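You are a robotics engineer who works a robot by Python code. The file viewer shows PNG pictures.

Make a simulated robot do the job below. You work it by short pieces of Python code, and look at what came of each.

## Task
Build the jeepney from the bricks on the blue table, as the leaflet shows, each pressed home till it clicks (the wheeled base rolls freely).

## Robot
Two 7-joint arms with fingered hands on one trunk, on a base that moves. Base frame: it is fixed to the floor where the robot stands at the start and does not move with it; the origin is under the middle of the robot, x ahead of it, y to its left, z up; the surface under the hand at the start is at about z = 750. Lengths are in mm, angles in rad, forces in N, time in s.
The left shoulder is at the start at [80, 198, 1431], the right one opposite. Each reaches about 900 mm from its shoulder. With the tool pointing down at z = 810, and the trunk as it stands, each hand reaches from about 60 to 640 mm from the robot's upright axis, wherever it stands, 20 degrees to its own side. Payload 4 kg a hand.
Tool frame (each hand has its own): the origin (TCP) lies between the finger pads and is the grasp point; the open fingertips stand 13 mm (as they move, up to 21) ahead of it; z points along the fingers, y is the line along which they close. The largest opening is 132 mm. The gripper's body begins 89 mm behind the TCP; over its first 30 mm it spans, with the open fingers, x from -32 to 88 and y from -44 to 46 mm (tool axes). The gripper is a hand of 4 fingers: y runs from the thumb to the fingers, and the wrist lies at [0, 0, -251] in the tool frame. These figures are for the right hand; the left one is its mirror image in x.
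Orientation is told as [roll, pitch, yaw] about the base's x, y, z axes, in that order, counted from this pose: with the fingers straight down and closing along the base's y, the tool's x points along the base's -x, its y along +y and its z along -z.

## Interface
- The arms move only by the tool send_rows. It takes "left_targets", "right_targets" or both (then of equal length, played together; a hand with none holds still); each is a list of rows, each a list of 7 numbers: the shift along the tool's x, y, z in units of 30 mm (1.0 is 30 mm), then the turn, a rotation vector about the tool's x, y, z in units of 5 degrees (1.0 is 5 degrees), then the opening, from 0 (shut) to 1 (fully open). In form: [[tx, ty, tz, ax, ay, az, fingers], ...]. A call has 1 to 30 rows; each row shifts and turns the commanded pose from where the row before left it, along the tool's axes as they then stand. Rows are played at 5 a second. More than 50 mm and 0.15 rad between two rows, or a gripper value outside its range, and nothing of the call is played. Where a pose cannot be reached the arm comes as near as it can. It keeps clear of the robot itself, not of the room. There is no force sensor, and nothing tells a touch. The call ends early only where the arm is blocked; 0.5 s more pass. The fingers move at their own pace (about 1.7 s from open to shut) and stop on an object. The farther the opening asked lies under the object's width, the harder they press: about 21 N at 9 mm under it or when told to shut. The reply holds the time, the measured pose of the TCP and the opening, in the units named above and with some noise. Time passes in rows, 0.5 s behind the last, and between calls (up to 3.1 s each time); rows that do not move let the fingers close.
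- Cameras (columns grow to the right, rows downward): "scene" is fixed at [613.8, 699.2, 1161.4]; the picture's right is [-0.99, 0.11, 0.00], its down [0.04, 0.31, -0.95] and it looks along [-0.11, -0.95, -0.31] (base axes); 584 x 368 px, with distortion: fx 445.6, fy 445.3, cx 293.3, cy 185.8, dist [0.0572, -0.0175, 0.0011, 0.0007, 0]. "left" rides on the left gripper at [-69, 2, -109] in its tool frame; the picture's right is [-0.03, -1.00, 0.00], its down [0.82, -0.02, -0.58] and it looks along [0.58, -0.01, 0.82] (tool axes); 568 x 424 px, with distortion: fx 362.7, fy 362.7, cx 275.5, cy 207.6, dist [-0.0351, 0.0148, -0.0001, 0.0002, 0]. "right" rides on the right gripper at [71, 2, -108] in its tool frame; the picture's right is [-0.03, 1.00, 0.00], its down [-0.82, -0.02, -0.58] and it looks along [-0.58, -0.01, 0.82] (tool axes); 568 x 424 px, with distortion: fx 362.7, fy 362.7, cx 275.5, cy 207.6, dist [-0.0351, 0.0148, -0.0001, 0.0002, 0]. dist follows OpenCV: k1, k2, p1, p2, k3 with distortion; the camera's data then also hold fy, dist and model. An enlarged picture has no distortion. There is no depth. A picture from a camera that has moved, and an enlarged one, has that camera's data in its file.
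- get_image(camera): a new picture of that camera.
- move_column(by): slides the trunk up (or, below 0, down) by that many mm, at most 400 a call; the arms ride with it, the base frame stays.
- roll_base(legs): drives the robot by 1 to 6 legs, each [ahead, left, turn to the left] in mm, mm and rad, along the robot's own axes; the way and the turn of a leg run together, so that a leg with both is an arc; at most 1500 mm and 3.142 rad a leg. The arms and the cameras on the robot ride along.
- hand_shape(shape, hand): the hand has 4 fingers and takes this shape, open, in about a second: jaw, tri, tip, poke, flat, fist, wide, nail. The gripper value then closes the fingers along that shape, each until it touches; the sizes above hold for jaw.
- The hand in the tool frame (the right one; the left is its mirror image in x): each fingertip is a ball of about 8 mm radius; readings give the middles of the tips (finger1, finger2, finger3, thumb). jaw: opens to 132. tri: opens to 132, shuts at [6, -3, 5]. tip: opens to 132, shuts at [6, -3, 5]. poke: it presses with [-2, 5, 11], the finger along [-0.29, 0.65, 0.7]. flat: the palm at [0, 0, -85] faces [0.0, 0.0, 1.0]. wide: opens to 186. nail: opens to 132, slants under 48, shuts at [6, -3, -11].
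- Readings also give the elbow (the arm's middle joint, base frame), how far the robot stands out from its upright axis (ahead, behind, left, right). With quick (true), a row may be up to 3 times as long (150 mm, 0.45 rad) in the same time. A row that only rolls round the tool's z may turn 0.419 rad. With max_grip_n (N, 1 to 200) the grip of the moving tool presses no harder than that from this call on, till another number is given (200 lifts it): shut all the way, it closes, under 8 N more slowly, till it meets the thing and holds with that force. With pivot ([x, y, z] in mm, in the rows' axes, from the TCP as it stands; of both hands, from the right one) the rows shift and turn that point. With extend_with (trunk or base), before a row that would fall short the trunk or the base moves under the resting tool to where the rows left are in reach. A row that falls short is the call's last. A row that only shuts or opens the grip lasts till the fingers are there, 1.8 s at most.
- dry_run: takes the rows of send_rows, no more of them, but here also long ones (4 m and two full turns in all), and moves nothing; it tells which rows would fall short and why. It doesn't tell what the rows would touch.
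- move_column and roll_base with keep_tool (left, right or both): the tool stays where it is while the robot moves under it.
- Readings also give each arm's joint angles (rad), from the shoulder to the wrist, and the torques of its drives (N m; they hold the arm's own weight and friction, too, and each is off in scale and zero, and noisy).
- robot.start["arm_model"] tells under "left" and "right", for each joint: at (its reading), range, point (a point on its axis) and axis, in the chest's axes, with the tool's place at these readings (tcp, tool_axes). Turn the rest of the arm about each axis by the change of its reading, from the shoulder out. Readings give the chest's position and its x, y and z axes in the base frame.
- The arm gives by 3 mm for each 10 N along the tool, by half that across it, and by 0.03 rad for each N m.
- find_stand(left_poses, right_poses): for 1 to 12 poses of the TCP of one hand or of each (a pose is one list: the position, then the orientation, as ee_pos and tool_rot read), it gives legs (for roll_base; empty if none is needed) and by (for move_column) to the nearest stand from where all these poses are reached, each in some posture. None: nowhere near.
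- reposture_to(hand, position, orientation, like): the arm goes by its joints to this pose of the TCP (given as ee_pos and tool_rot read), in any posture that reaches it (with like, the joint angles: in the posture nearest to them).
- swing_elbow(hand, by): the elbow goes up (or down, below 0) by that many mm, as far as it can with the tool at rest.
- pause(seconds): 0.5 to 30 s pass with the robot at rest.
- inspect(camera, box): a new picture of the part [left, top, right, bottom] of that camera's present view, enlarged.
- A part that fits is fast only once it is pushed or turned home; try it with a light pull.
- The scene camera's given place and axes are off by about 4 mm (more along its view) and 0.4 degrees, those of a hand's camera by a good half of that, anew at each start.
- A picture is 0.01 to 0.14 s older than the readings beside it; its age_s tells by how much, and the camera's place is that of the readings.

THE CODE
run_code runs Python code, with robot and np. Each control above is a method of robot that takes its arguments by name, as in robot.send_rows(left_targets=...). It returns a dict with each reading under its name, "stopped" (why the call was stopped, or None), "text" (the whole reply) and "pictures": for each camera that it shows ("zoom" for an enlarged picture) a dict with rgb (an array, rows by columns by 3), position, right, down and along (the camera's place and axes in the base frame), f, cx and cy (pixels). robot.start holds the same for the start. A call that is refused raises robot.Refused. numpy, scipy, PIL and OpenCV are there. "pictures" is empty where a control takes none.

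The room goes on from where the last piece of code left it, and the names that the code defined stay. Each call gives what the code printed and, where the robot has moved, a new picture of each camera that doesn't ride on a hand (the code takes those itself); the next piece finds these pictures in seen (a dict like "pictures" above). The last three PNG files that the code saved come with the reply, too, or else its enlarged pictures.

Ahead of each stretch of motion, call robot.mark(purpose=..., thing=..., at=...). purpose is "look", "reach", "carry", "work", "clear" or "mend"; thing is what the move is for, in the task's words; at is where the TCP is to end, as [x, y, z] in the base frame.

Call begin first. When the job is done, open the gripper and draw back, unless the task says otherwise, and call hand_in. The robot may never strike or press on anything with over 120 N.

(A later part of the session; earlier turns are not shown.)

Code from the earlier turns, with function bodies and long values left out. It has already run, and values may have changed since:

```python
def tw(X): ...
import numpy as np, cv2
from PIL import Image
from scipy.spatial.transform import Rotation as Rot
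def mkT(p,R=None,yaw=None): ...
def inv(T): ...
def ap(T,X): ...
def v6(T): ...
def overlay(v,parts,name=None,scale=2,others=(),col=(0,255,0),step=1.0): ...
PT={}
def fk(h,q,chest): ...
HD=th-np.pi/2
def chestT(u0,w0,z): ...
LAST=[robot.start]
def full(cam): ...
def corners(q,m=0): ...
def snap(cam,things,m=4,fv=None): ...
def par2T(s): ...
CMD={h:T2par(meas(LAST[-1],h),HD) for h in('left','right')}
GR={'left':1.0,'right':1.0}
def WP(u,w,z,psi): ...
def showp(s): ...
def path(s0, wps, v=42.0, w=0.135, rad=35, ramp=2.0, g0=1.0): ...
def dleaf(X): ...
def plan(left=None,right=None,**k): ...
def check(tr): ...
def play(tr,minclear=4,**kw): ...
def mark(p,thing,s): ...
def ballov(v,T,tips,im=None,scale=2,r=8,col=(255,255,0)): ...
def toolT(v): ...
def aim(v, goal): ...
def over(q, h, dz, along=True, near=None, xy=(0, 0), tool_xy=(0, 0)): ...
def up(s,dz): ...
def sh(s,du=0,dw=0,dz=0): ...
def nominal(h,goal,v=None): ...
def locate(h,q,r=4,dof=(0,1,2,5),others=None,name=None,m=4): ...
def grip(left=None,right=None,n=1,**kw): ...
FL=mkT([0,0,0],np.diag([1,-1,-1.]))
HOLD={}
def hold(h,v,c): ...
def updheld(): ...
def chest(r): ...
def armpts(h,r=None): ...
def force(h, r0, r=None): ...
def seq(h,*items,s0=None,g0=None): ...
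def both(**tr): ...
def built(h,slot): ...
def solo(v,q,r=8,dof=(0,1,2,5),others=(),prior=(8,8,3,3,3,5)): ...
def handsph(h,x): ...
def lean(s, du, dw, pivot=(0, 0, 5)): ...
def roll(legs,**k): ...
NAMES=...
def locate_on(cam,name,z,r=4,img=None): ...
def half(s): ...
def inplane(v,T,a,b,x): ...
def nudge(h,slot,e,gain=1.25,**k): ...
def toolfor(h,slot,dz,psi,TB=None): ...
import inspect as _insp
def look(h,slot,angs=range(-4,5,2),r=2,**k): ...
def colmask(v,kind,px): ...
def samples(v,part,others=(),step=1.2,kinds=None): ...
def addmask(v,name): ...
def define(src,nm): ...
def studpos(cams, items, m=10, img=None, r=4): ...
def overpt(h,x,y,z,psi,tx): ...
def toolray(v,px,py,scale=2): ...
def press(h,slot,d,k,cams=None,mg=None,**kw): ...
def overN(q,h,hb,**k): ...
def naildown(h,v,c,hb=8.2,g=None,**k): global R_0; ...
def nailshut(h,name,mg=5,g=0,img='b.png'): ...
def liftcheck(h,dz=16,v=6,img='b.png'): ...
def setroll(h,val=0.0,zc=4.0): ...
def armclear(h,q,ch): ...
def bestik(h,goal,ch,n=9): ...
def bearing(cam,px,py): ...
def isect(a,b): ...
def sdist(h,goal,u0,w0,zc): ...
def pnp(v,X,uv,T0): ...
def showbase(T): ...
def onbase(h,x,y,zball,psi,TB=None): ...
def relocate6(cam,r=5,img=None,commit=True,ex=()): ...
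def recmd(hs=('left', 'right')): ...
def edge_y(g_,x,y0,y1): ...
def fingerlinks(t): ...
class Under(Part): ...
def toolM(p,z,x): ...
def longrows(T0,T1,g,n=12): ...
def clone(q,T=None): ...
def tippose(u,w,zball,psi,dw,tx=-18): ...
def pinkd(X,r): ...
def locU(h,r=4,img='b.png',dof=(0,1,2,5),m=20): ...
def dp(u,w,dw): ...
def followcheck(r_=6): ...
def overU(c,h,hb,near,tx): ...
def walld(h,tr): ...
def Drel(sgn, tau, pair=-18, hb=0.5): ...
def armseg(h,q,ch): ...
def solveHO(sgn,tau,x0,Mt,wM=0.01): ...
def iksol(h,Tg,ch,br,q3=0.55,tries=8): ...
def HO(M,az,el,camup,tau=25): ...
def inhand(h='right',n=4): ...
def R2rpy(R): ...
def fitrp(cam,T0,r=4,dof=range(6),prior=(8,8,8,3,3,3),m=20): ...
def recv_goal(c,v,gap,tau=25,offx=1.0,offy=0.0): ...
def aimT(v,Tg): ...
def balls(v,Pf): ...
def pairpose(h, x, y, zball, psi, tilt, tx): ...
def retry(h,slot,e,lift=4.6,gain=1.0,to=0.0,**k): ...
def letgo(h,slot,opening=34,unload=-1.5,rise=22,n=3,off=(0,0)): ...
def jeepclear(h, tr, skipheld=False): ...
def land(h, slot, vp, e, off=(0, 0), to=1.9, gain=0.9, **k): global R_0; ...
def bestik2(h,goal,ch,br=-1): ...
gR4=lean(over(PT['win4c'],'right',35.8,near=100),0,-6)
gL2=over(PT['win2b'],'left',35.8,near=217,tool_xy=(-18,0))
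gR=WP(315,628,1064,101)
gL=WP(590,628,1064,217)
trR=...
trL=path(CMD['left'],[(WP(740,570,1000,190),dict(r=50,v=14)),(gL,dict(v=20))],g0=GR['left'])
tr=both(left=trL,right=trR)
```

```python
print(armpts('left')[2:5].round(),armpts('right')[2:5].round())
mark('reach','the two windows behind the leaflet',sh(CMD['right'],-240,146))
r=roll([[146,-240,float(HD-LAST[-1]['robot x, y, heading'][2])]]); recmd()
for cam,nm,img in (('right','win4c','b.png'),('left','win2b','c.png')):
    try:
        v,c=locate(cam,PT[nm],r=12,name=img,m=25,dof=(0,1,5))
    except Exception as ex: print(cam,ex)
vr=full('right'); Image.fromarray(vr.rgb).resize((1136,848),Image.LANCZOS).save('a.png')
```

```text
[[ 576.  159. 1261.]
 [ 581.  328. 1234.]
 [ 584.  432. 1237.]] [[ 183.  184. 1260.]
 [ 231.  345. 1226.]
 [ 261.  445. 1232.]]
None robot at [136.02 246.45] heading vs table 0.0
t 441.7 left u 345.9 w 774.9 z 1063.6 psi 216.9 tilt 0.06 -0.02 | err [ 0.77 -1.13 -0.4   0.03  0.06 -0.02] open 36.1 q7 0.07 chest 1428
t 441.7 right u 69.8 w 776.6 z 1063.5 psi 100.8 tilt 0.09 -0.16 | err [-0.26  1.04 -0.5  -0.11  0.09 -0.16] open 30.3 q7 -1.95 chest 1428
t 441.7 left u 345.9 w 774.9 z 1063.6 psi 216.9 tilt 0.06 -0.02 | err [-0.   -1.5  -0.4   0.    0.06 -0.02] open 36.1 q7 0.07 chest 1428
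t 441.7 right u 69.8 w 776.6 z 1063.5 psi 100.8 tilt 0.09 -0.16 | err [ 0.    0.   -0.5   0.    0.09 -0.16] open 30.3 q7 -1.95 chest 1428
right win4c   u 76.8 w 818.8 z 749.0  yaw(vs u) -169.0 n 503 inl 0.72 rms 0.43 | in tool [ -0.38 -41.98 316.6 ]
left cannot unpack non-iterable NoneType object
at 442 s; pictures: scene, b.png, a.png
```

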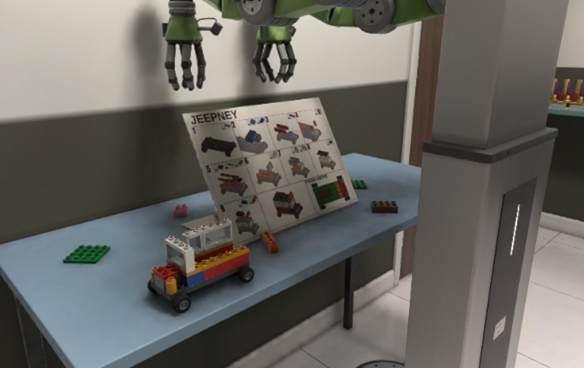

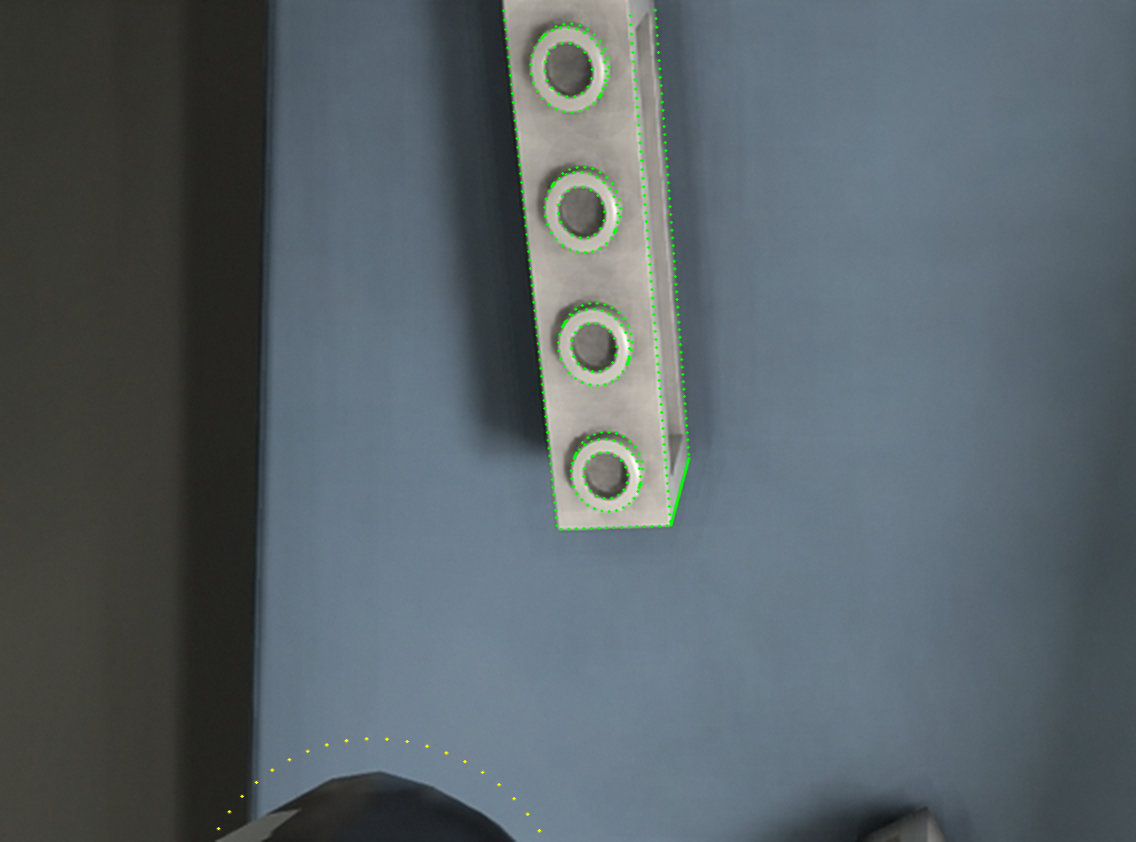

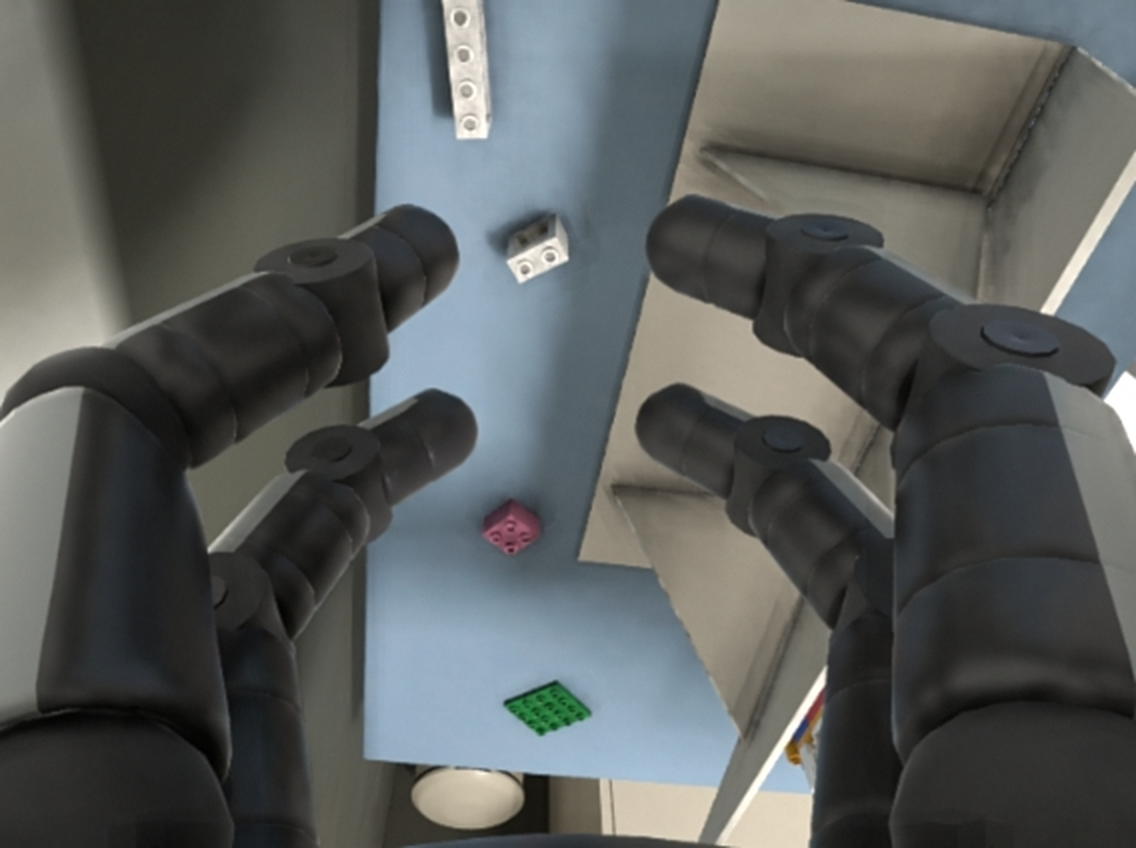

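```python
v4,c4=locate('right',PT['win4c'],r=12,m=25,dof=(0,1,5))
v2,c2=locate('right',PT['win2b'],r=12,m=25,dof=(0,1,5),name='b.png')
vk,ck=locate('right',PT['pink'],r=12,m=25,dof=(0,1,5))
print([m for m in dir(vr) if not m.startswith('_')])
g=vr.rgb.astype(float); 
for row in (10,40,70,90,300,340,370):
    x=g[row,170:205,2]; k=np.argmax(np.diff(x)); col=170+k+0.5
    print(row,col,tw(vr.onz([col,row],749.)) if hasattr(vr,'onz') else '')
```

```text
right win4c   u 76.8 w 818.8 z 749.0  yaw(vs u) -169.0 n 503 inl 0.72 rms 0.43 | in tool [ -0.38 -41.98 316.6 ]
right win2b   u 168.8 w 769.5 z 749.0  yaw(vs u) -53.1 n 388 inl 0.88 rms 0.29 | in tool [-99.97 -10.64 317.02]
right pink    u 405.5 w 755.1 z 748.2  yaw(vs u) 52.7 n 515 inl 0.81 rms 0.35 | in tool [-335.15  -40.56  318.77]
['T', 'Tg', 'cam', 'caps', 'cx', 'cy', 'dist', 'f', 'fy', 'grad', 'gx', 'gy', 'h', 'hit', 'p', 'proj', 'ray', 'rgb', 'shot', 'w']
10 189.5 
40 188.5 
70 188.5 
90 187.5 
300 182.5 
340 181.5 
370 181.5
at 442 s; pictures: b.png
```

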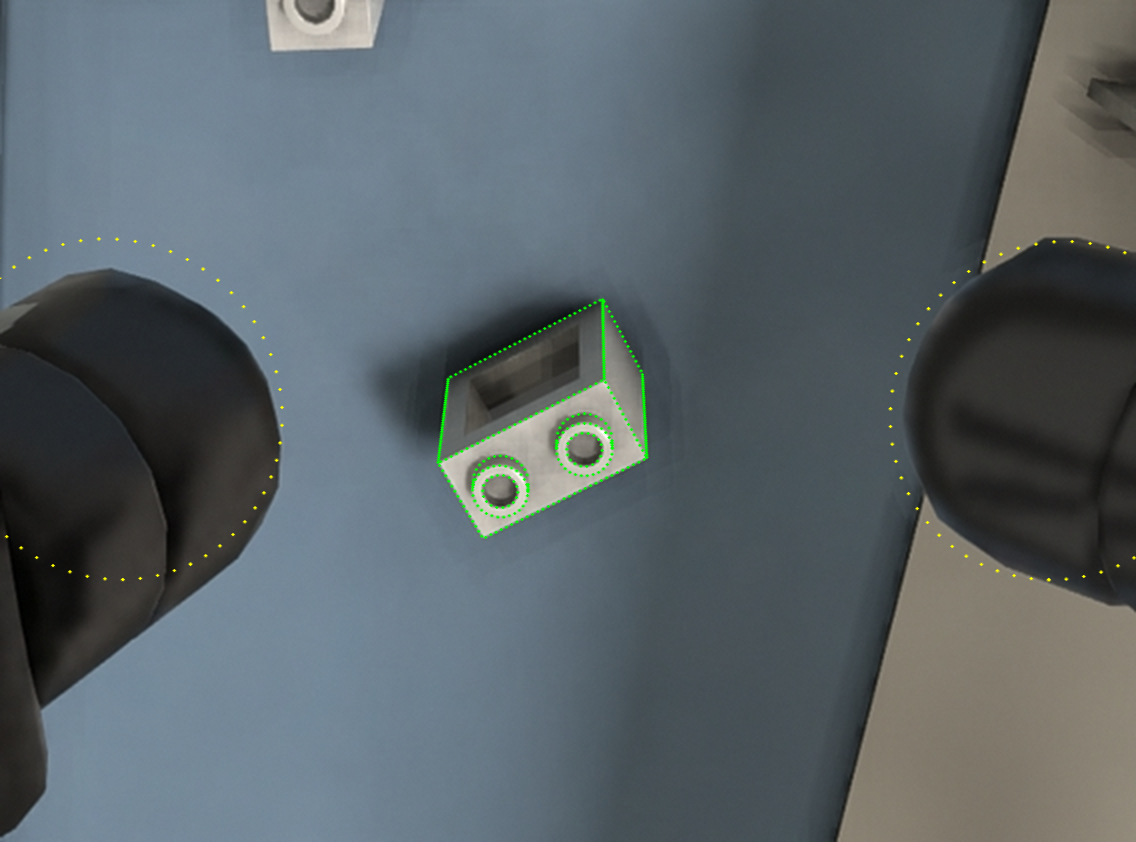

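```python
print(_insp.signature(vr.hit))
for row,col in ((10,189.5),(40,188.5),(70,188.5),(90,187.5),(300,182.5),(370,181.5)):
    print(tw(np.ravel(vr.hit([col,row],749.))))
print('foot edge',tw(np.ravel(vr.hit([354,10],751.))),tw(np.ravel(vr.hit([291,278],751.))),'fin',tw(np.ravel(vr.hit([351,75],751.))),tw(np.ravel(vr.hit([306,244],751.))))
print('paint line on wall', [tw(vr.T[:3,3]+np.ravel(vr.ray([c_,r_]))*t) for c_,r_ in ((36,10),(52,135)) for t in (100,200)])
```

```text
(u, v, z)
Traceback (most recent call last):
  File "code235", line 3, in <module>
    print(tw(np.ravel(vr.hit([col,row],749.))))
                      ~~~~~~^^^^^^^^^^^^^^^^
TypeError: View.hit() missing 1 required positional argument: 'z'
at 442 s; pictures: none, as the robot has not moved
```

```python
for row,col in ((10,189.5),(40,188.5),(70,188.5),(90,187.5),(300,182.5),(370,181.5)):
    print(tw(np.ravel(vr.hit(col,row,749.))))
print('foot edge',tw(np.ravel(vr.hit(354,10,751.))),tw(np.ravel(vr.hit(291,278,751.))),'fin',tw(np.ravel(vr.hit(351,75,751.))),tw(np.ravel(vr.hit(306,244,751.))))
print(tw(vr.T[:3,3]))
```

```text
[ 66.25 868.58 749.  ]
[ 95.73 868.77 749.  ]
[127.64 867.88 749.  ]
[150.71 868.42 749.  ]
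[522.28 869.38 749.  ]
[748.34 869.44 749.  ]
foot edge [ 38.89 700.17 751.  ] [435.81 692.27 751.  ] fin [103.34 685.15 751.  ] [359.22 683.24 751.  ]
[   4.74  788.82 1172.17]
at 442 s; pictures: none, as the robot has not moved
```

```python
PT['win4c'].T=c4.T.copy(); PT['win2b'].T=c2.T.copy()
gR4=lean(over(c4,'right',36.3,near=100),0,-6.5); gh=sh(up(gR4,30),0,-7)
trR=path(CMD['right'],[(sh(up(gh,70),0,-8),dict(r=30,g=26/132)),(gh,dict(v=16))],g0=GR['right']); tr=both(right=trR); check(tr); print('wall',walld('right',trR)+5)
print(bestik2('right',gR4,chest(LAST[-1])))
mark('reach',NAMES['w4N'],gR4); r=play(tr); print(r['right_joint angles'],armclear('right',np.array(r['right_joint angles']),chest(r))[0])
v,c=locate('right',PT['win4c'],r=7,m=45,name='b.png'); PT['win4c'].T=c.T.copy()
vr=full('right'); Image.fromarray(vr.rgb).resize((1136,848),Image.LANCZOS).save('a.png')
```

```text
right 11 rows; clearance leaflet/other hand (np.float64(66.8), np.float64(155.2))
every row is in reach
right fingertips at the last pose, as now bent (base frame): [[522.0, -597.0, 813.0], [546.0, -570.0, 813.0], [580.0, -601.0, 817.0], [556.0, -628.0, 819.0]]
wall 11.62658463122159
[(0.3, 36, -1.34, -2.65), (0.5, 47, -1.23, -2.69), (0.58, 55, -1.12, -2.72), (0.58, 55, -1.12, -2.72), (0.58, 55, -1.12, -2.72)]
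t 444.2 right u 77.1 w 810.8 z 821.6 psi 100.9 tilt -4.98 -4.07 | err [ 0.33 -0.43  1.33 -0.11  0.2  -0.15] open 25.2 q7 -2.57 chest 1429
[-0.293, 0.309, 0.311, 0.806, 0.433, -1.566, -2.573] 44.41893800748727
right win4c   u 76.7 w 818.0 z 750.2  yaw(vs u) -168.5 n 618 inl 0.8 rms 0.37 | in tool [-0.98  1.77 74.24]
at 444 s; pictures: scene, b.png, a.png
```

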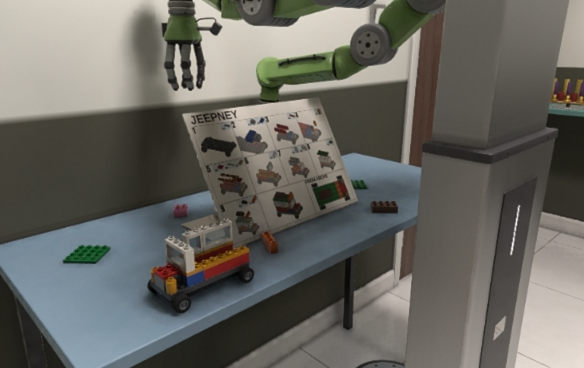

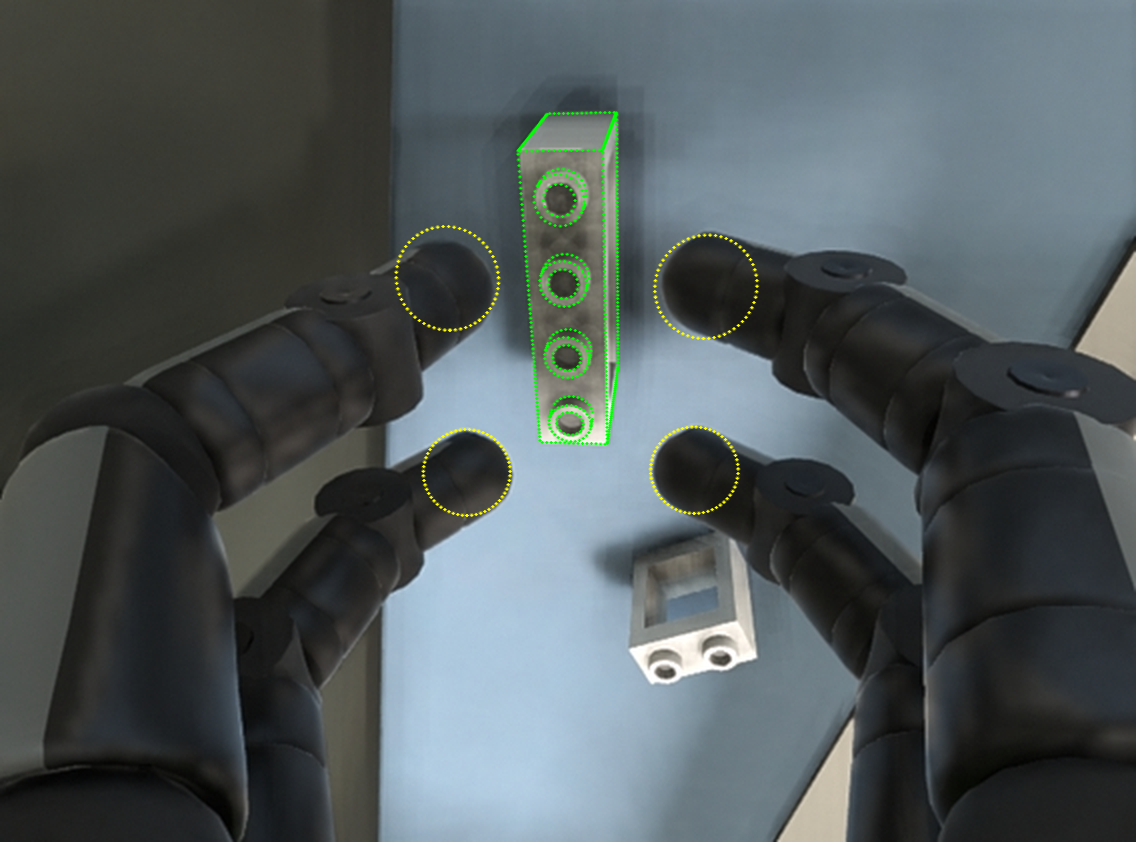

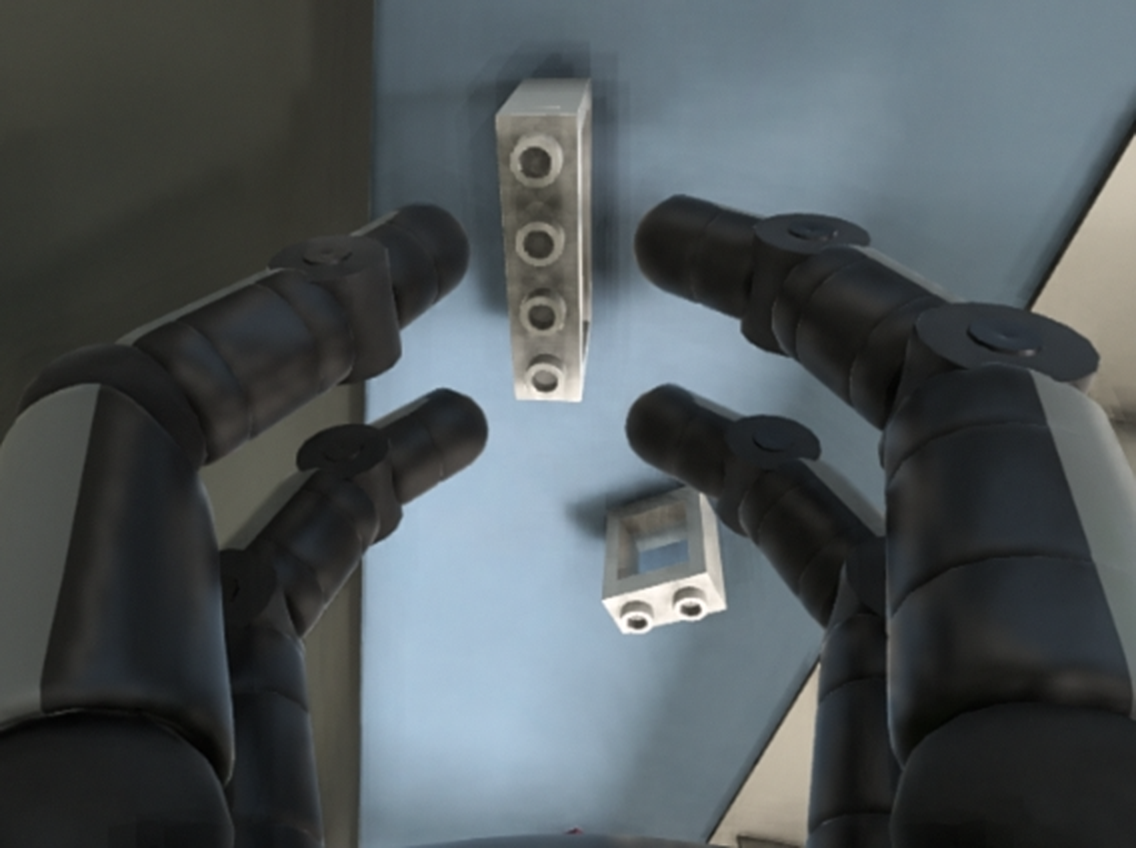

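```python
v2,c2=locate('right',PT['win2b'],r=5,m=10); PT['win2b'].T=c2.T.copy()
gR4=lean(over(c,'right',36.3,near=100),0,-6.5); g=aim(v,gR4); g[3:]=CMD['right'][3:]+(g[3:]-CMD['right'][3:])*[1,0,0]
print(showp(g),'wall',walld('right',[np.r_[gR4,25/132]])+4.5); R_0=LAST[-1]
r=play(plan(right=[(up(g,14),dict(v=7,r=4)),(g,dict(v=5))])); print(force('right',R_0),r['right_fingertips'],armclear('right',np.array(r['right_joint angles']),chest(r))[0])
v,c=locate('right',PT['win4c'],r=2,m=25,name='b.png'); print(ap(inv(c.T)@toolT(v),np.array(r['right_fingertips'])))
```

```text
right win2b   u 168.7 w 768.0 z 750.6  yaw(vs u) -53.2 n 345 inl 0.92 rms 0.23 | in tool [-100.75   33.08   68.86]
u 77.9 w 817.0 z 787.5 psi 101.6 tilt -5.18 -3.92 wall 5.065714711603164
t 446.1 right u 79.2 w 816.7 z 789.3 psi 101.4 tilt -5.29 -3.81 | err [ 1.32 -0.33  1.76 -0.2  -0.11  0.11] open 25.2 q7 -2.64 chest 1429
[-0.66 -1.21  1.42] [[17.0, 20.4, 5.8], [-18.2, 20.7, 4.9], [-18.0, -21.5, 5.5], [19.2, -20.5, 6.6]] 30.420203124509356
right win4c   u 75.9 w 817.6 z 749.1  yaw(vs u) -168.7 n 617 inl 0.73 rms 0.44 | in tool [-0.44  4.05 40.06]
[[ 16.74 -20.03  32.61]
 [-18.47 -20.52  32.66]
 [-18.47  21.49  36.77]
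 [ 18.75  20.71  36.43]]
at 446 s; pictures: scene, b.png
```

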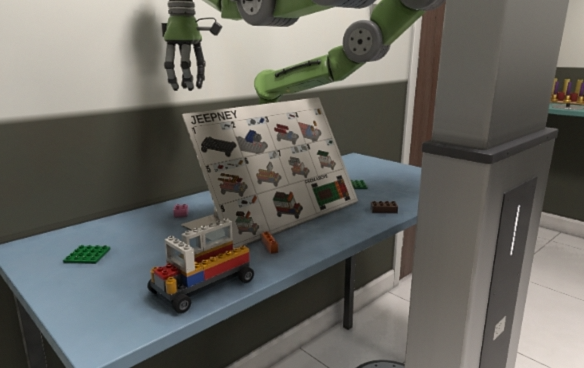

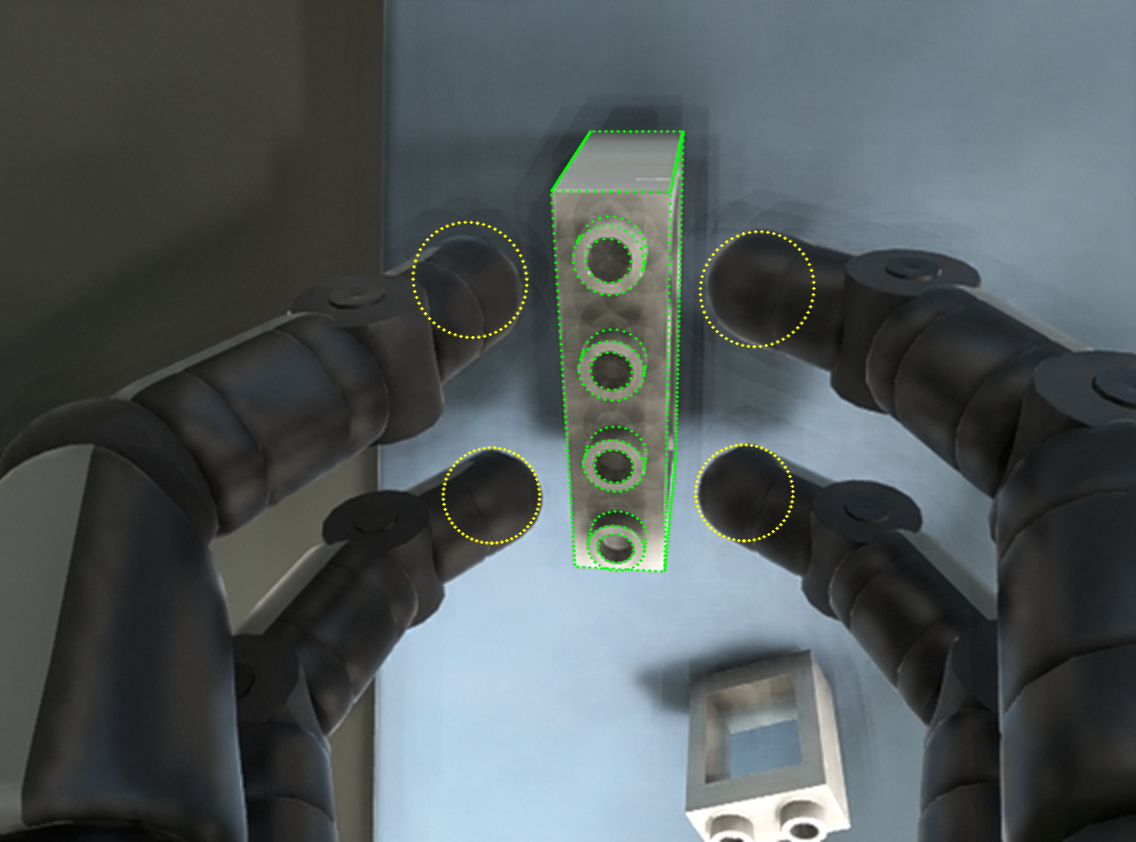

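```python
a=up(CMD['right'],2.0)
r=play(both(right=seq('right',('move',[(a,dict(v=2))]),('wait',1),('grip',6,3)))); print(r['right_fingertips'])
best=None; v=snap('right',[c],m=22)
for a_ in (0,3,6,-3):
    q=clone(c,c.T@mkT([0,0,35])@mkT([0,0,0],Rot.from_rotvec([np.radians(a_),0,0]).as_matrix())@mkT([0,0,-35]))
    c_,s=solo(v,q,r=2,dof=range(6),prior=(8,8,3,5,3,5))
    if best is None or s['inl']>best[1]['inl']: best=(c_,s)
c,s=best; hold('right',v,c); print(s['inl'],v6(HOLD['right'][1]@FL),v6(c.T)[3:]); print(ap(inv(c.T)@toolT(v),np.array(r['right_fingertips'])))
Image.fromarray(ballov(v,toolT(v),LAST[-1]['right_fingertips'],overlay(v,[c]))).save('b.png')
```

```text
t 448.4 right u 77.9 w 816.1 z 789.9 psi 101.4 tilt -5.36 -3.90 | err [-0.04 -0.86  0.36 -0.2  -0.18  0.03] open 12.2 q7 -2.64 chest 1429
[[18.1, 13.1, 4.6], [-17.9, 13.8, 3.3], [-18.4, -12.4, 4.2], [19.3, -12.7, 4.6]]
0.8 [-0.52  2.7  39.48 -3.54 -1.55 -0.18] [   1.9    -3.23 -131.2 ]
[[ 17.64 -12.6   34.66]
 [-18.38 -13.24  34.94]
 [-18.8   12.97  35.65]
 [ 18.9   13.14  36.29]]
at 448 s; pictures: scene, b.png
```

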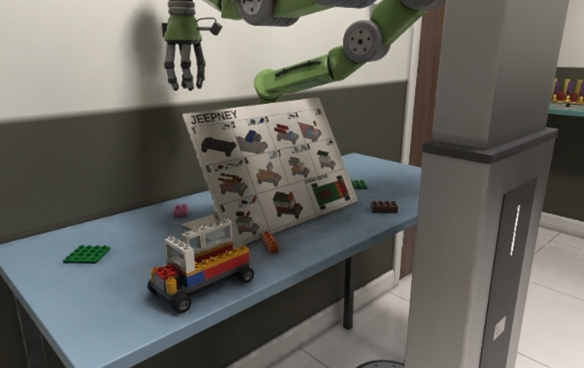

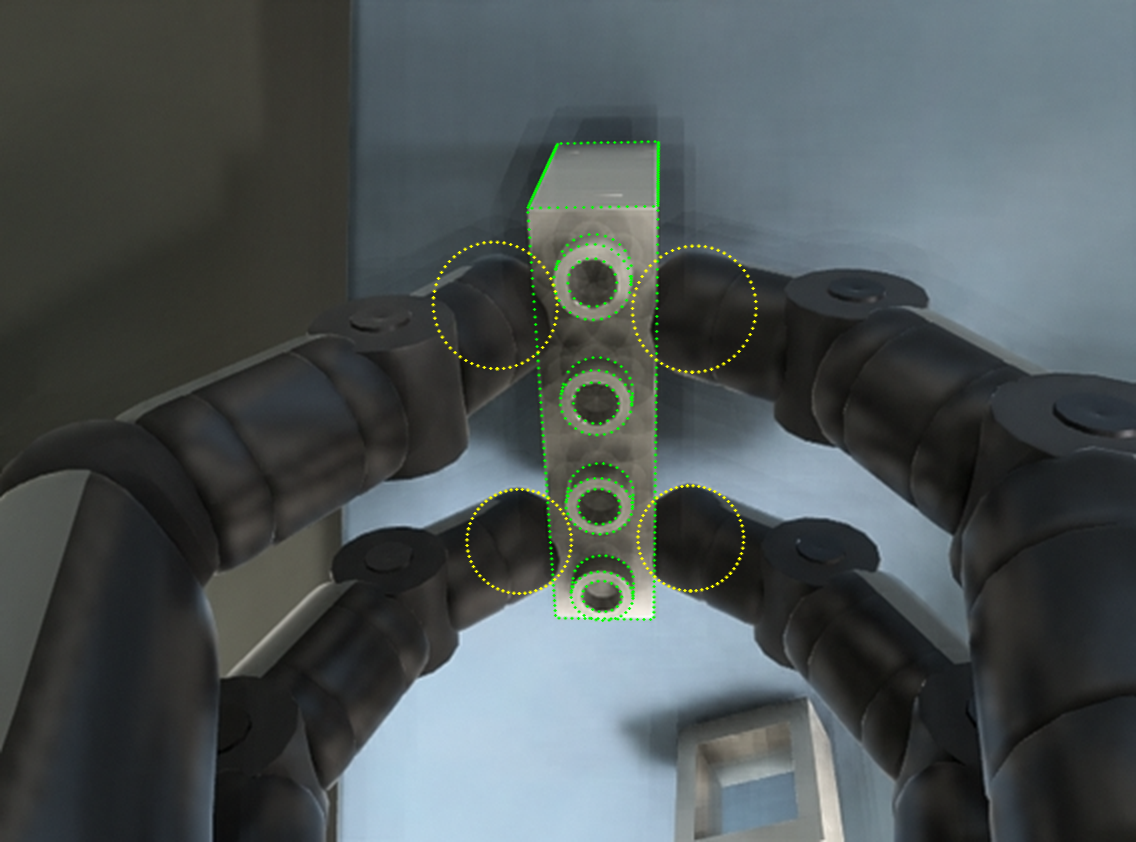

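```python
c2=PT['win2b']; gL2=over(c2,'left',36.0,near=217,tool_xy=(-18,0)); ghL=up(gL2,24)
gRh=lean(WP(-70,785,1082,95),0,-4); 
trR=path(CMD['right'],[(sh(up(CMD['right'],12),0,-1),dict(v=7,r=6)),(sh(up(CMD['right'],70),-15,-12),dict(r=40)),(sh(up(gRh,-110),5,10),dict(r=60)),gRh],g0=GR['right'])
trL=seq('left',('wait',5),('move',[(WP(250,778,990,217),dict(r=60,g=30/132)),(up(ghL,45),dict(r=30)),(ghL,dict(v=15))]))
tr=both(left=trL,right=trR); check(tr); print('wall',walld('right',trR)+4.5,walld('left',trL)+4.5)
print(bestik2('left',gL2,chest(LAST[-1])))
ch=chest(LAST[-1])
for k in range(0,len(tr['left']),2):
    qa=iksol('left',par2T(tr['left'][k][:6]),ch,-1,0.4,tries=3); qb=iksol('right',par2T(tr['right'][k][:6]),ch,-1,0.4,tries=3)
    if qa is None or qb is None: print(k,'none'); continue
    A=fk('left',qa,ch)[1]; B=fk('right',qb,ch)[1]; XA=np.array([A[3]+(A[5]-A[3])*t for t in np.linspace(0,1,9)]); XB=np.array([B[3]+(B[5]-B[3])*t for t in np.linspace(0,1,9)])
    print(k,round(np.linalg.norm(XA[:,None]-XB[None],axis=2).min()),round(armclear('left',qa,ch)[0]),end=' | ')
```

```text
left 17 rows; clearance leaflet/other hand (np.float64(42.9), np.float64(168.2))
right 17 rows; clearance leaflet/other hand (np.float64(83.0), np.float64(168.2))
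every row is in reach
left fingertips at the last pose, as now bent (base frame): [[590.0, -534.0, 811.0], [625.0, -543.0, 811.0], [639.0, -494.0, 811.0], [605.0, -484.0, 811.0]]
right fingertips at the last pose, as now bent (base frame): [[395.0, -669.0, 1077.0], [422.0, -645.0, 1077.0], [439.0, -663.0, 1078.0], [412.0, -689.0, 1078.0]]
wall 10.256838427111234 41.10998229474535
[(0.1, 30, -1.56, -0.14), (0.3, 35, -1.5, -0.16), (0.5, 43, -1.4, -0.2), (0.61, 53, -1.27, -0.25), (0.61, 53, -1.27, -0.25), (0.61, 53, -1.27, -0.25)]
0 334 175 | 2 339 175 | 4 354 175 | 6 354 156 | 8 322 133 | 10 315 105 | 12 320 72 | 14 324 54 | 16 325 47 |
at 448 s; pictures: scene
```

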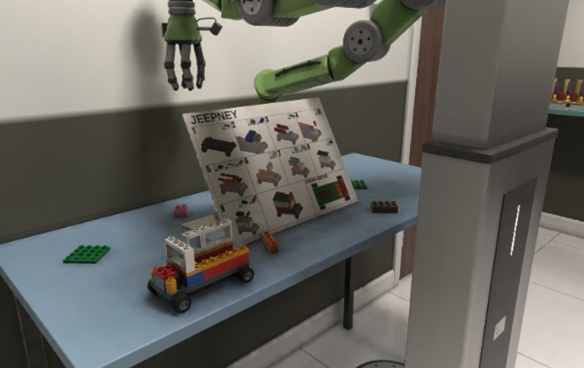

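```python
mark('reach',NAMES['w2N'],gL2); r=play(tr); print(r['right_fingertips'],r['left_joint angles'],armclear('left',np.array(r['left_joint angles']),chest(r))[0])
updheld(); vl,cl=locate('left',PT['win2b'],r=7,name='c.png',m=25); PT['win2b'].T=cl.T.copy()
v,c=locate('right',PT['win4c'],r=2,dof=range(6),m=15,name='b.png'); hold('right',v,c); print(v6(HOLD['right'][1]@FL))
```

```text
t 452.8 left u 179.5 w 781.0 z 816.8 psi 216.9 tilt 0.06 -0.02 | err [-0.05 -1.37  1.15  0.08  0.06 -0.02] open 30.9 q7 -0.12 chest 1427
t 452.8 right u -69.3 w 784.4 z 1082.9 psi 95.3 tilt -3.19 -2.37 | err [ 0.72 -0.27  0.91  0.29 -0.    0.04] open 12.7 q7 -2.14 chest 1427
[[18.1, 13.1, 4.6], [-17.9, 13.8, 3.3], [-17.8, -11.9, 3.8], [19.0, -11.5, 3.8]] [-0.328, 0.274, 0.501, 0.569, 0.475, -1.602, -0.122] 46.63041839664501
left win2b   u 169.9 w 767.1 z 749.0  yaw(vs u) -53.1 n 318 inl 0.88 rms 0.27 | in tool [-18.17   1.08  64.58]
right win4c   u -71.8 w 786.0 z 1043.6  yaw(vs u) -174.8 n 509 inl 0.81 rms 0.35 | in tool [-0.61  1.75 39.78]
[-0.61  1.75 39.78 -1.97 -1.19  0.01]
at 453 s; pictures: scene, c.png, b.png
```

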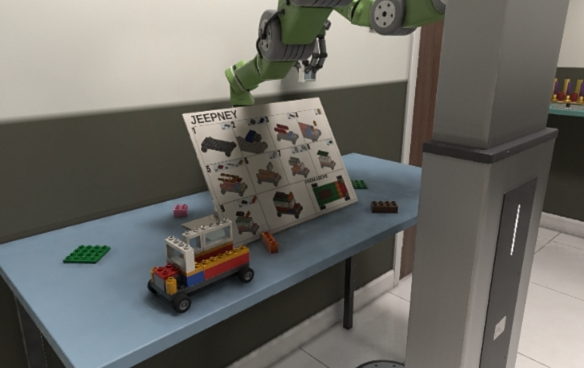

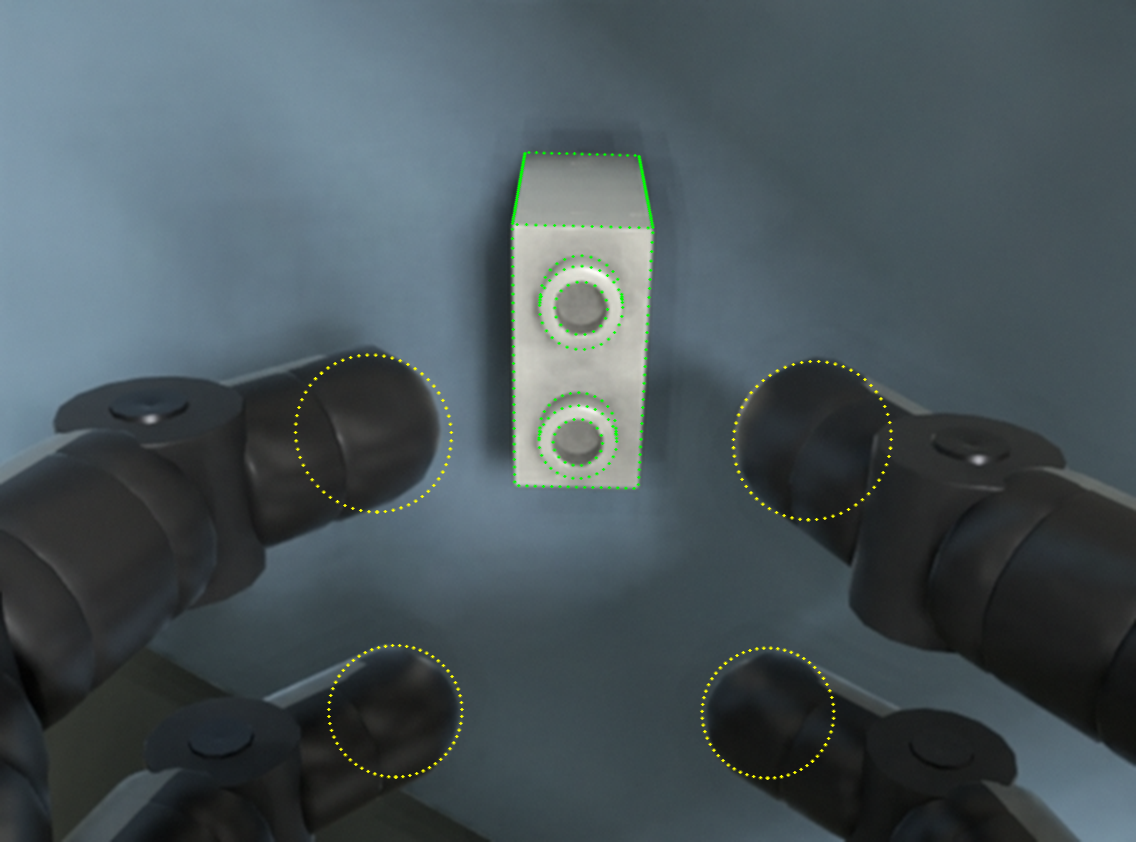

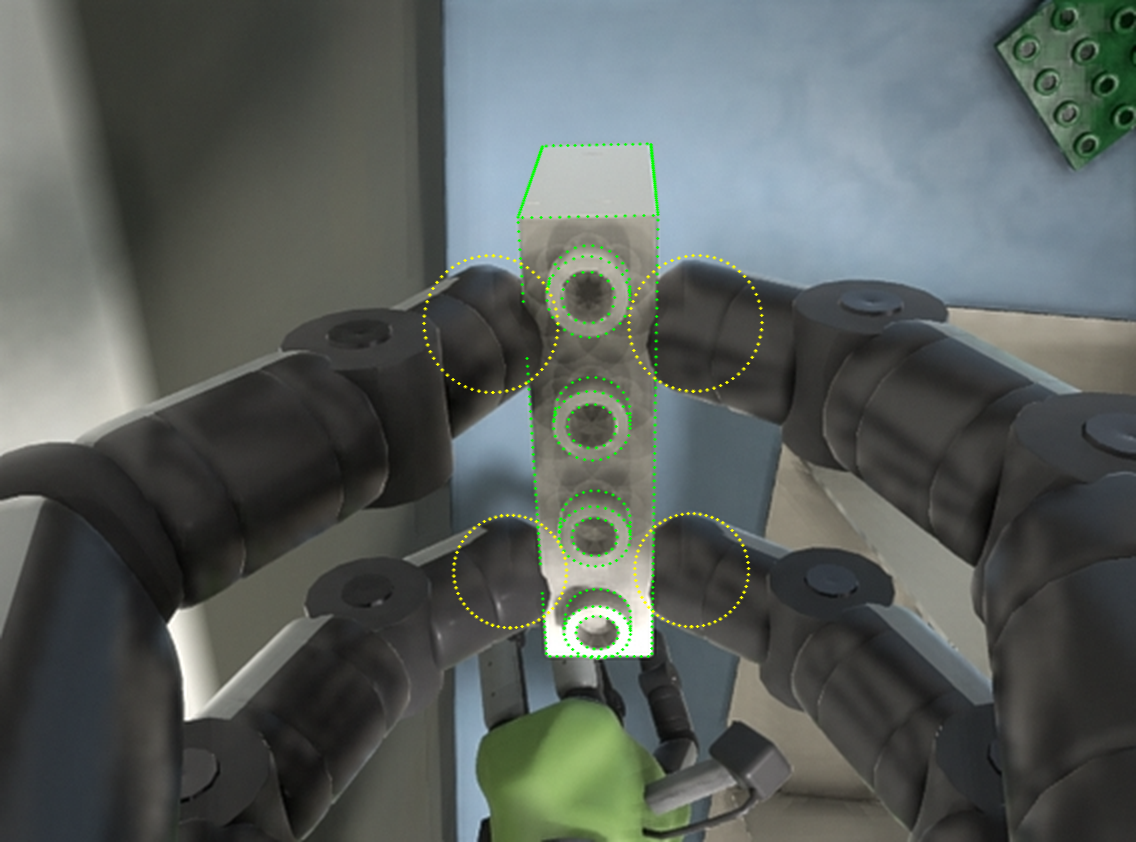

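```python
gLg=nominal('left',over(cl,'left',36.2,near=217,tool_xy=(-18,0)),vl)
r=play(plan(left=[(up(gLg,9),dict(v=7,r=4)),(gLg,dict(v=4))]))
vl,cl=locate('left',PT['win2b'],r=2,name='c.png',m=20); e=v6(inv(toolT(vl))@cl.T@FL); print(e,r['left_fingertips'])
if abs(e[0]+18)<1.5 and abs(e[1])<1.3 and 39.6<e[2]<42.5:
    r=grip(left=7,n=3); print(r['left_fingertips'])
    vl,cl=locate('left',cl,r=2,name='c.png',m=20,dof=range(6)); hold('left',vl,cl); print(v6(HOLD['left'][1]@FL))
```

```text
t 454.8 left u 178.2 w 781.4 z 792.5 psi 216.9 tilt 0.06 -0.02 | err [-0.36 -1.55  0.24  0.28  0.06 -0.02] open 30.9 q7 -0.17 chest 1427
left win2b   u 169.2 w 767.0 z 750.0  yaw(vs u) -53.0 n 317 inl 0.91 rms 0.25 | in tool [-18.3   -0.78  41.25]
[-18.3   -0.78  41.25   0.09   0.04   0.09] [[-17.7, 22.5, 5.8], [18.1, 22.7, 5.8], [18.2, -22.8, 6.8], [-18.6, -22.9, 4.1]]
t 456.5 left u 178.2 w 781.5 z 792.6 psi 216.9 tilt 0.06 -0.02 | err [-0.28 -1.49  0.34  0.28  0.06 -0.02] open 9.2 q7 -0.16 chest 1427
[[-18.3, 15.3, 4.9], [18.2, 5.8, 2.8], [18.6, -6.1, 3.2], [-18.0, -13.2, 5.2]]
left win2b   u 168.3 w 767.7 z 751.0  yaw(vs u) -53.5 n 318 inl 0.85 rms 0.25 | in tool [-18.3    0.35  40.47]
[-18.3    0.35  40.47   1.01   0.16   0.56]
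at 456 s; pictures: scene, c.png
```

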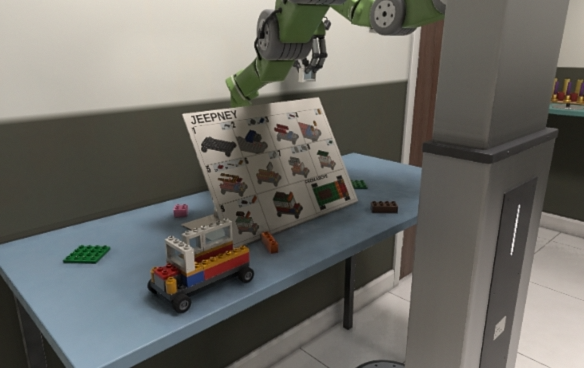

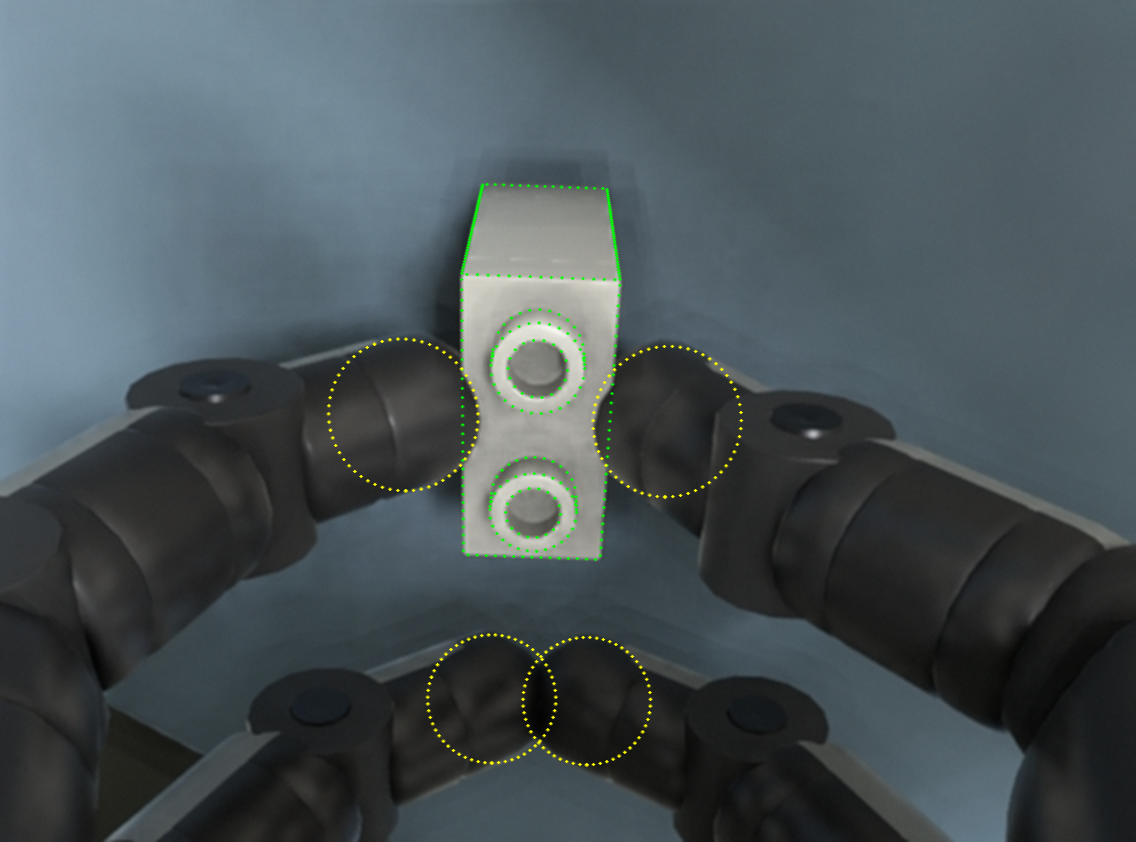

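```python
gLh=WP(310,785,1082,180)
trL=path(CMD['left'],[(up(CMD['left'],12),dict(v=7,r=6)),(sh(up(CMD['left'],90),25,5),dict(r=40)),gLh],g0=GR['left'])
tr=both(left=trL); check(tr); print('wall',walld('left',trL)+4.5)
mark('carry',NAMES['w2N'],toolfor('left','w2N',0,90)); r=play(tr); print(r['left_fingertips'])
updheld(); vl,cl=locate('left',PT['win2b'],r=2,name='c.png',m=20,dof=range(6)); hold('left',vl,cl); print(v6(HOLD['left'][1]@FL))
if cl.T[2,3]>1035:
    r=roll([[-166,244,float(HD-LAST[-1]['robot x, y, heading'][2])]]); recmd()
```

```text
left 11 rows; clearance leaflet/other hand (np.float64(45.9), np.float64(177.0))
every row is in reach
left fingertips at the last pose, as now bent (base frame): [[697.0, -431.0, 1077.0], [726.0, -455.0, 1079.0], [736.0, -447.0, 1079.0], [719.0, -415.0, 1077.0]]
wall 38.21415446826802
t 459.2 left u 311.1 w 782.4 z 1083.4 psi 180.1 tilt -0.09 -0.07 | err [ 1.13 -2.62  1.4   0.13 -0.09 -0.07] open 9.6 q7 -0.42 chest 1427
[[-18.3, 15.3, 4.9], [18.4, 6.4, 3.2], [17.7, -7.2, 2.6], [-18.0, -13.2, 5.2]]
left win2b   u 310.7 w 765.7 z 1041.5  yaw(vs u) -90.3 n 318 inl 0.84 rms 0.29 | in tool [-18.41   0.73  40.35]
[-18.41   0.73  40.35   0.49  -0.02   0.66]
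None robot at [380.63  79.07] heading vs table 0.1
t 461.8 left u 554.9 w 615.5 z 1083.0 psi 179.7 tilt -0.14 -0.10 | err [-0.07 -2.07  1.   -0.39 -0.14 -0.1 ] open 9.6 q7 -0.43 chest 1427
t 461.8 right u 175.6 w 616.8 z 1081.8 psi 95.5 tilt -3.18 -2.22 | err [ 0.64 -0.76 -0.19  0.4   0.01  0.2 ] open 12.4 q7 -2.14 chest 1427
t 461.8 left u 554.9 w 615.5 z 1083.0 psi 179.7 tilt -0.14 -0.10 | err [-0.   -1.5   1.    0.   -0.14 -0.1 ] open 9.6 q7 -0.43 chest 1427
t 461.8 right u 175.6 w 616.8 z 1081.8 psi 95.5 tilt -3.18 -2.22 | err [ 0.    0.   -0.19  0.    0.01  0.2 ] open 12.4 q7 -2.14 chest 1427
at 462 s; pictures: scene, c.png
```

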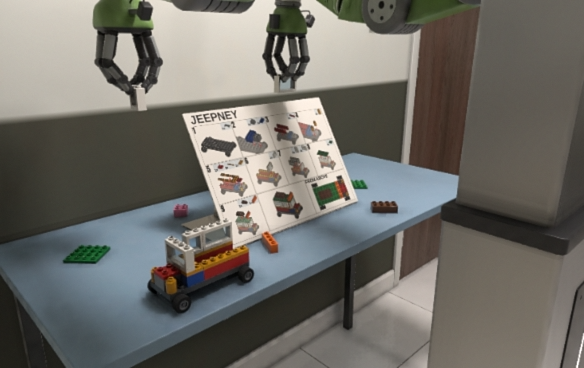

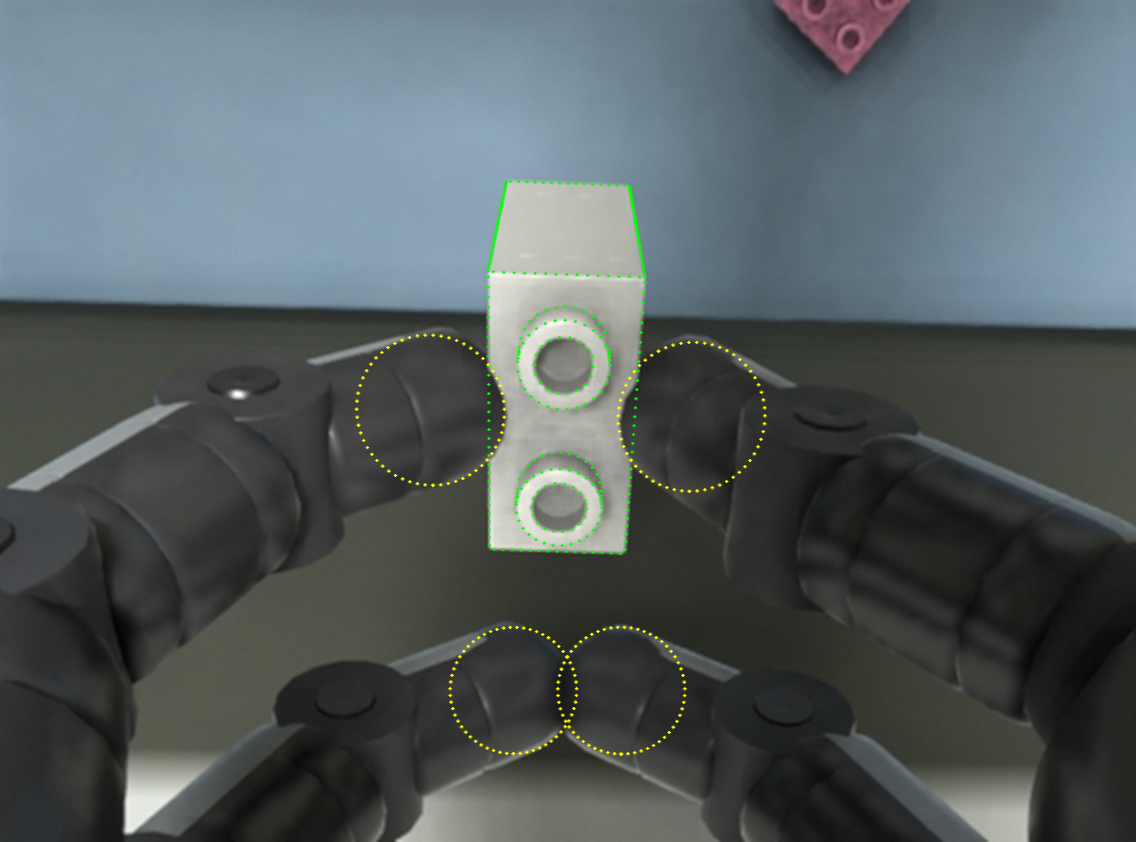

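```python
gH=toolfor('left','w2N',24,90); print(showp(gH))
m=sh(up(gH,75),0,45); m[3]=gH[3]+0.25
trL=path(CMD['left'],[(m,dict(r=50)),(up(gH,35),dict(r=15,v=30)),(gH,dict(v=12))],g0=GR['left'])
gP=lean(WP(270,490,915,92),0,-2.5)
trR=path(CMD['right'],[(lean(WP(215,540,1010,94),0,-3),dict(r=60,v=22)),(gP,dict(v=22))],g0=GR['right'])
tr=both(left=trL,right=trR); check(tr); print([float(x) for x in jeepclear('left',tr['left'])])
print([round(float(dleaf(corners(clone(PT['win4c'],par2T(x[:6])@HOLD['right'][1]))).min())) for x in trR])
print([round(float(iksol('right',par2T(x[:6]),chest(LAST[-1]),-1,q3=0.8)[1]),2) for x in trR[::2]])
print([round(float(iksol('left',par2T(x[:6]),chest(LAST[-1]),-1,q3=0.8)[1]),2) for x in trL[::2]])
```

```text
u 535.7 w 399.5 z 870.7 psi 91.7 tilt 0.36 0.02
left 17 rows; clearance leaflet/other hand (np.float64(99.9), np.float64(164.1))
right 17 rows; clearance leaflet/other hand (np.float64(51.1), np.float64(164.1))
every row is in reach
left fingertips at the last pose, as now bent (base frame): [[672.0, 27.0, 866.0], [649.0, -2.0, 867.0], [658.0, -13.0, 867.0], [689.0, 6.0, 866.0]]
right fingertips at the last pose, as now bent (base frame): [[488.0, -230.0, 909.0], [516.0, -207.0, 910.0], [532.0, -227.0, 910.0], [503.0, -250.0, 911.0]]
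[225.4, 209.0, 189.0, 169.6, 150.9, 132.9, 115.7, 99.7, 85.2, 71.3, 56.6, 40.2, 26.6, 17.1, 16.4, 16.4, 16.4]
[37, 42, 48, 53, 58, 62, 64, 66, 66, 65, 65, 65, 64]
[-0.01, -0.09, -0.14, -0.24, -0.33, -0.39, -0.42]
[0.01, -0.12, -0.23, -0.28, -0.39, -0.54, -0.69, -0.71, -0.71]
at 462 s; pictures: scene
```

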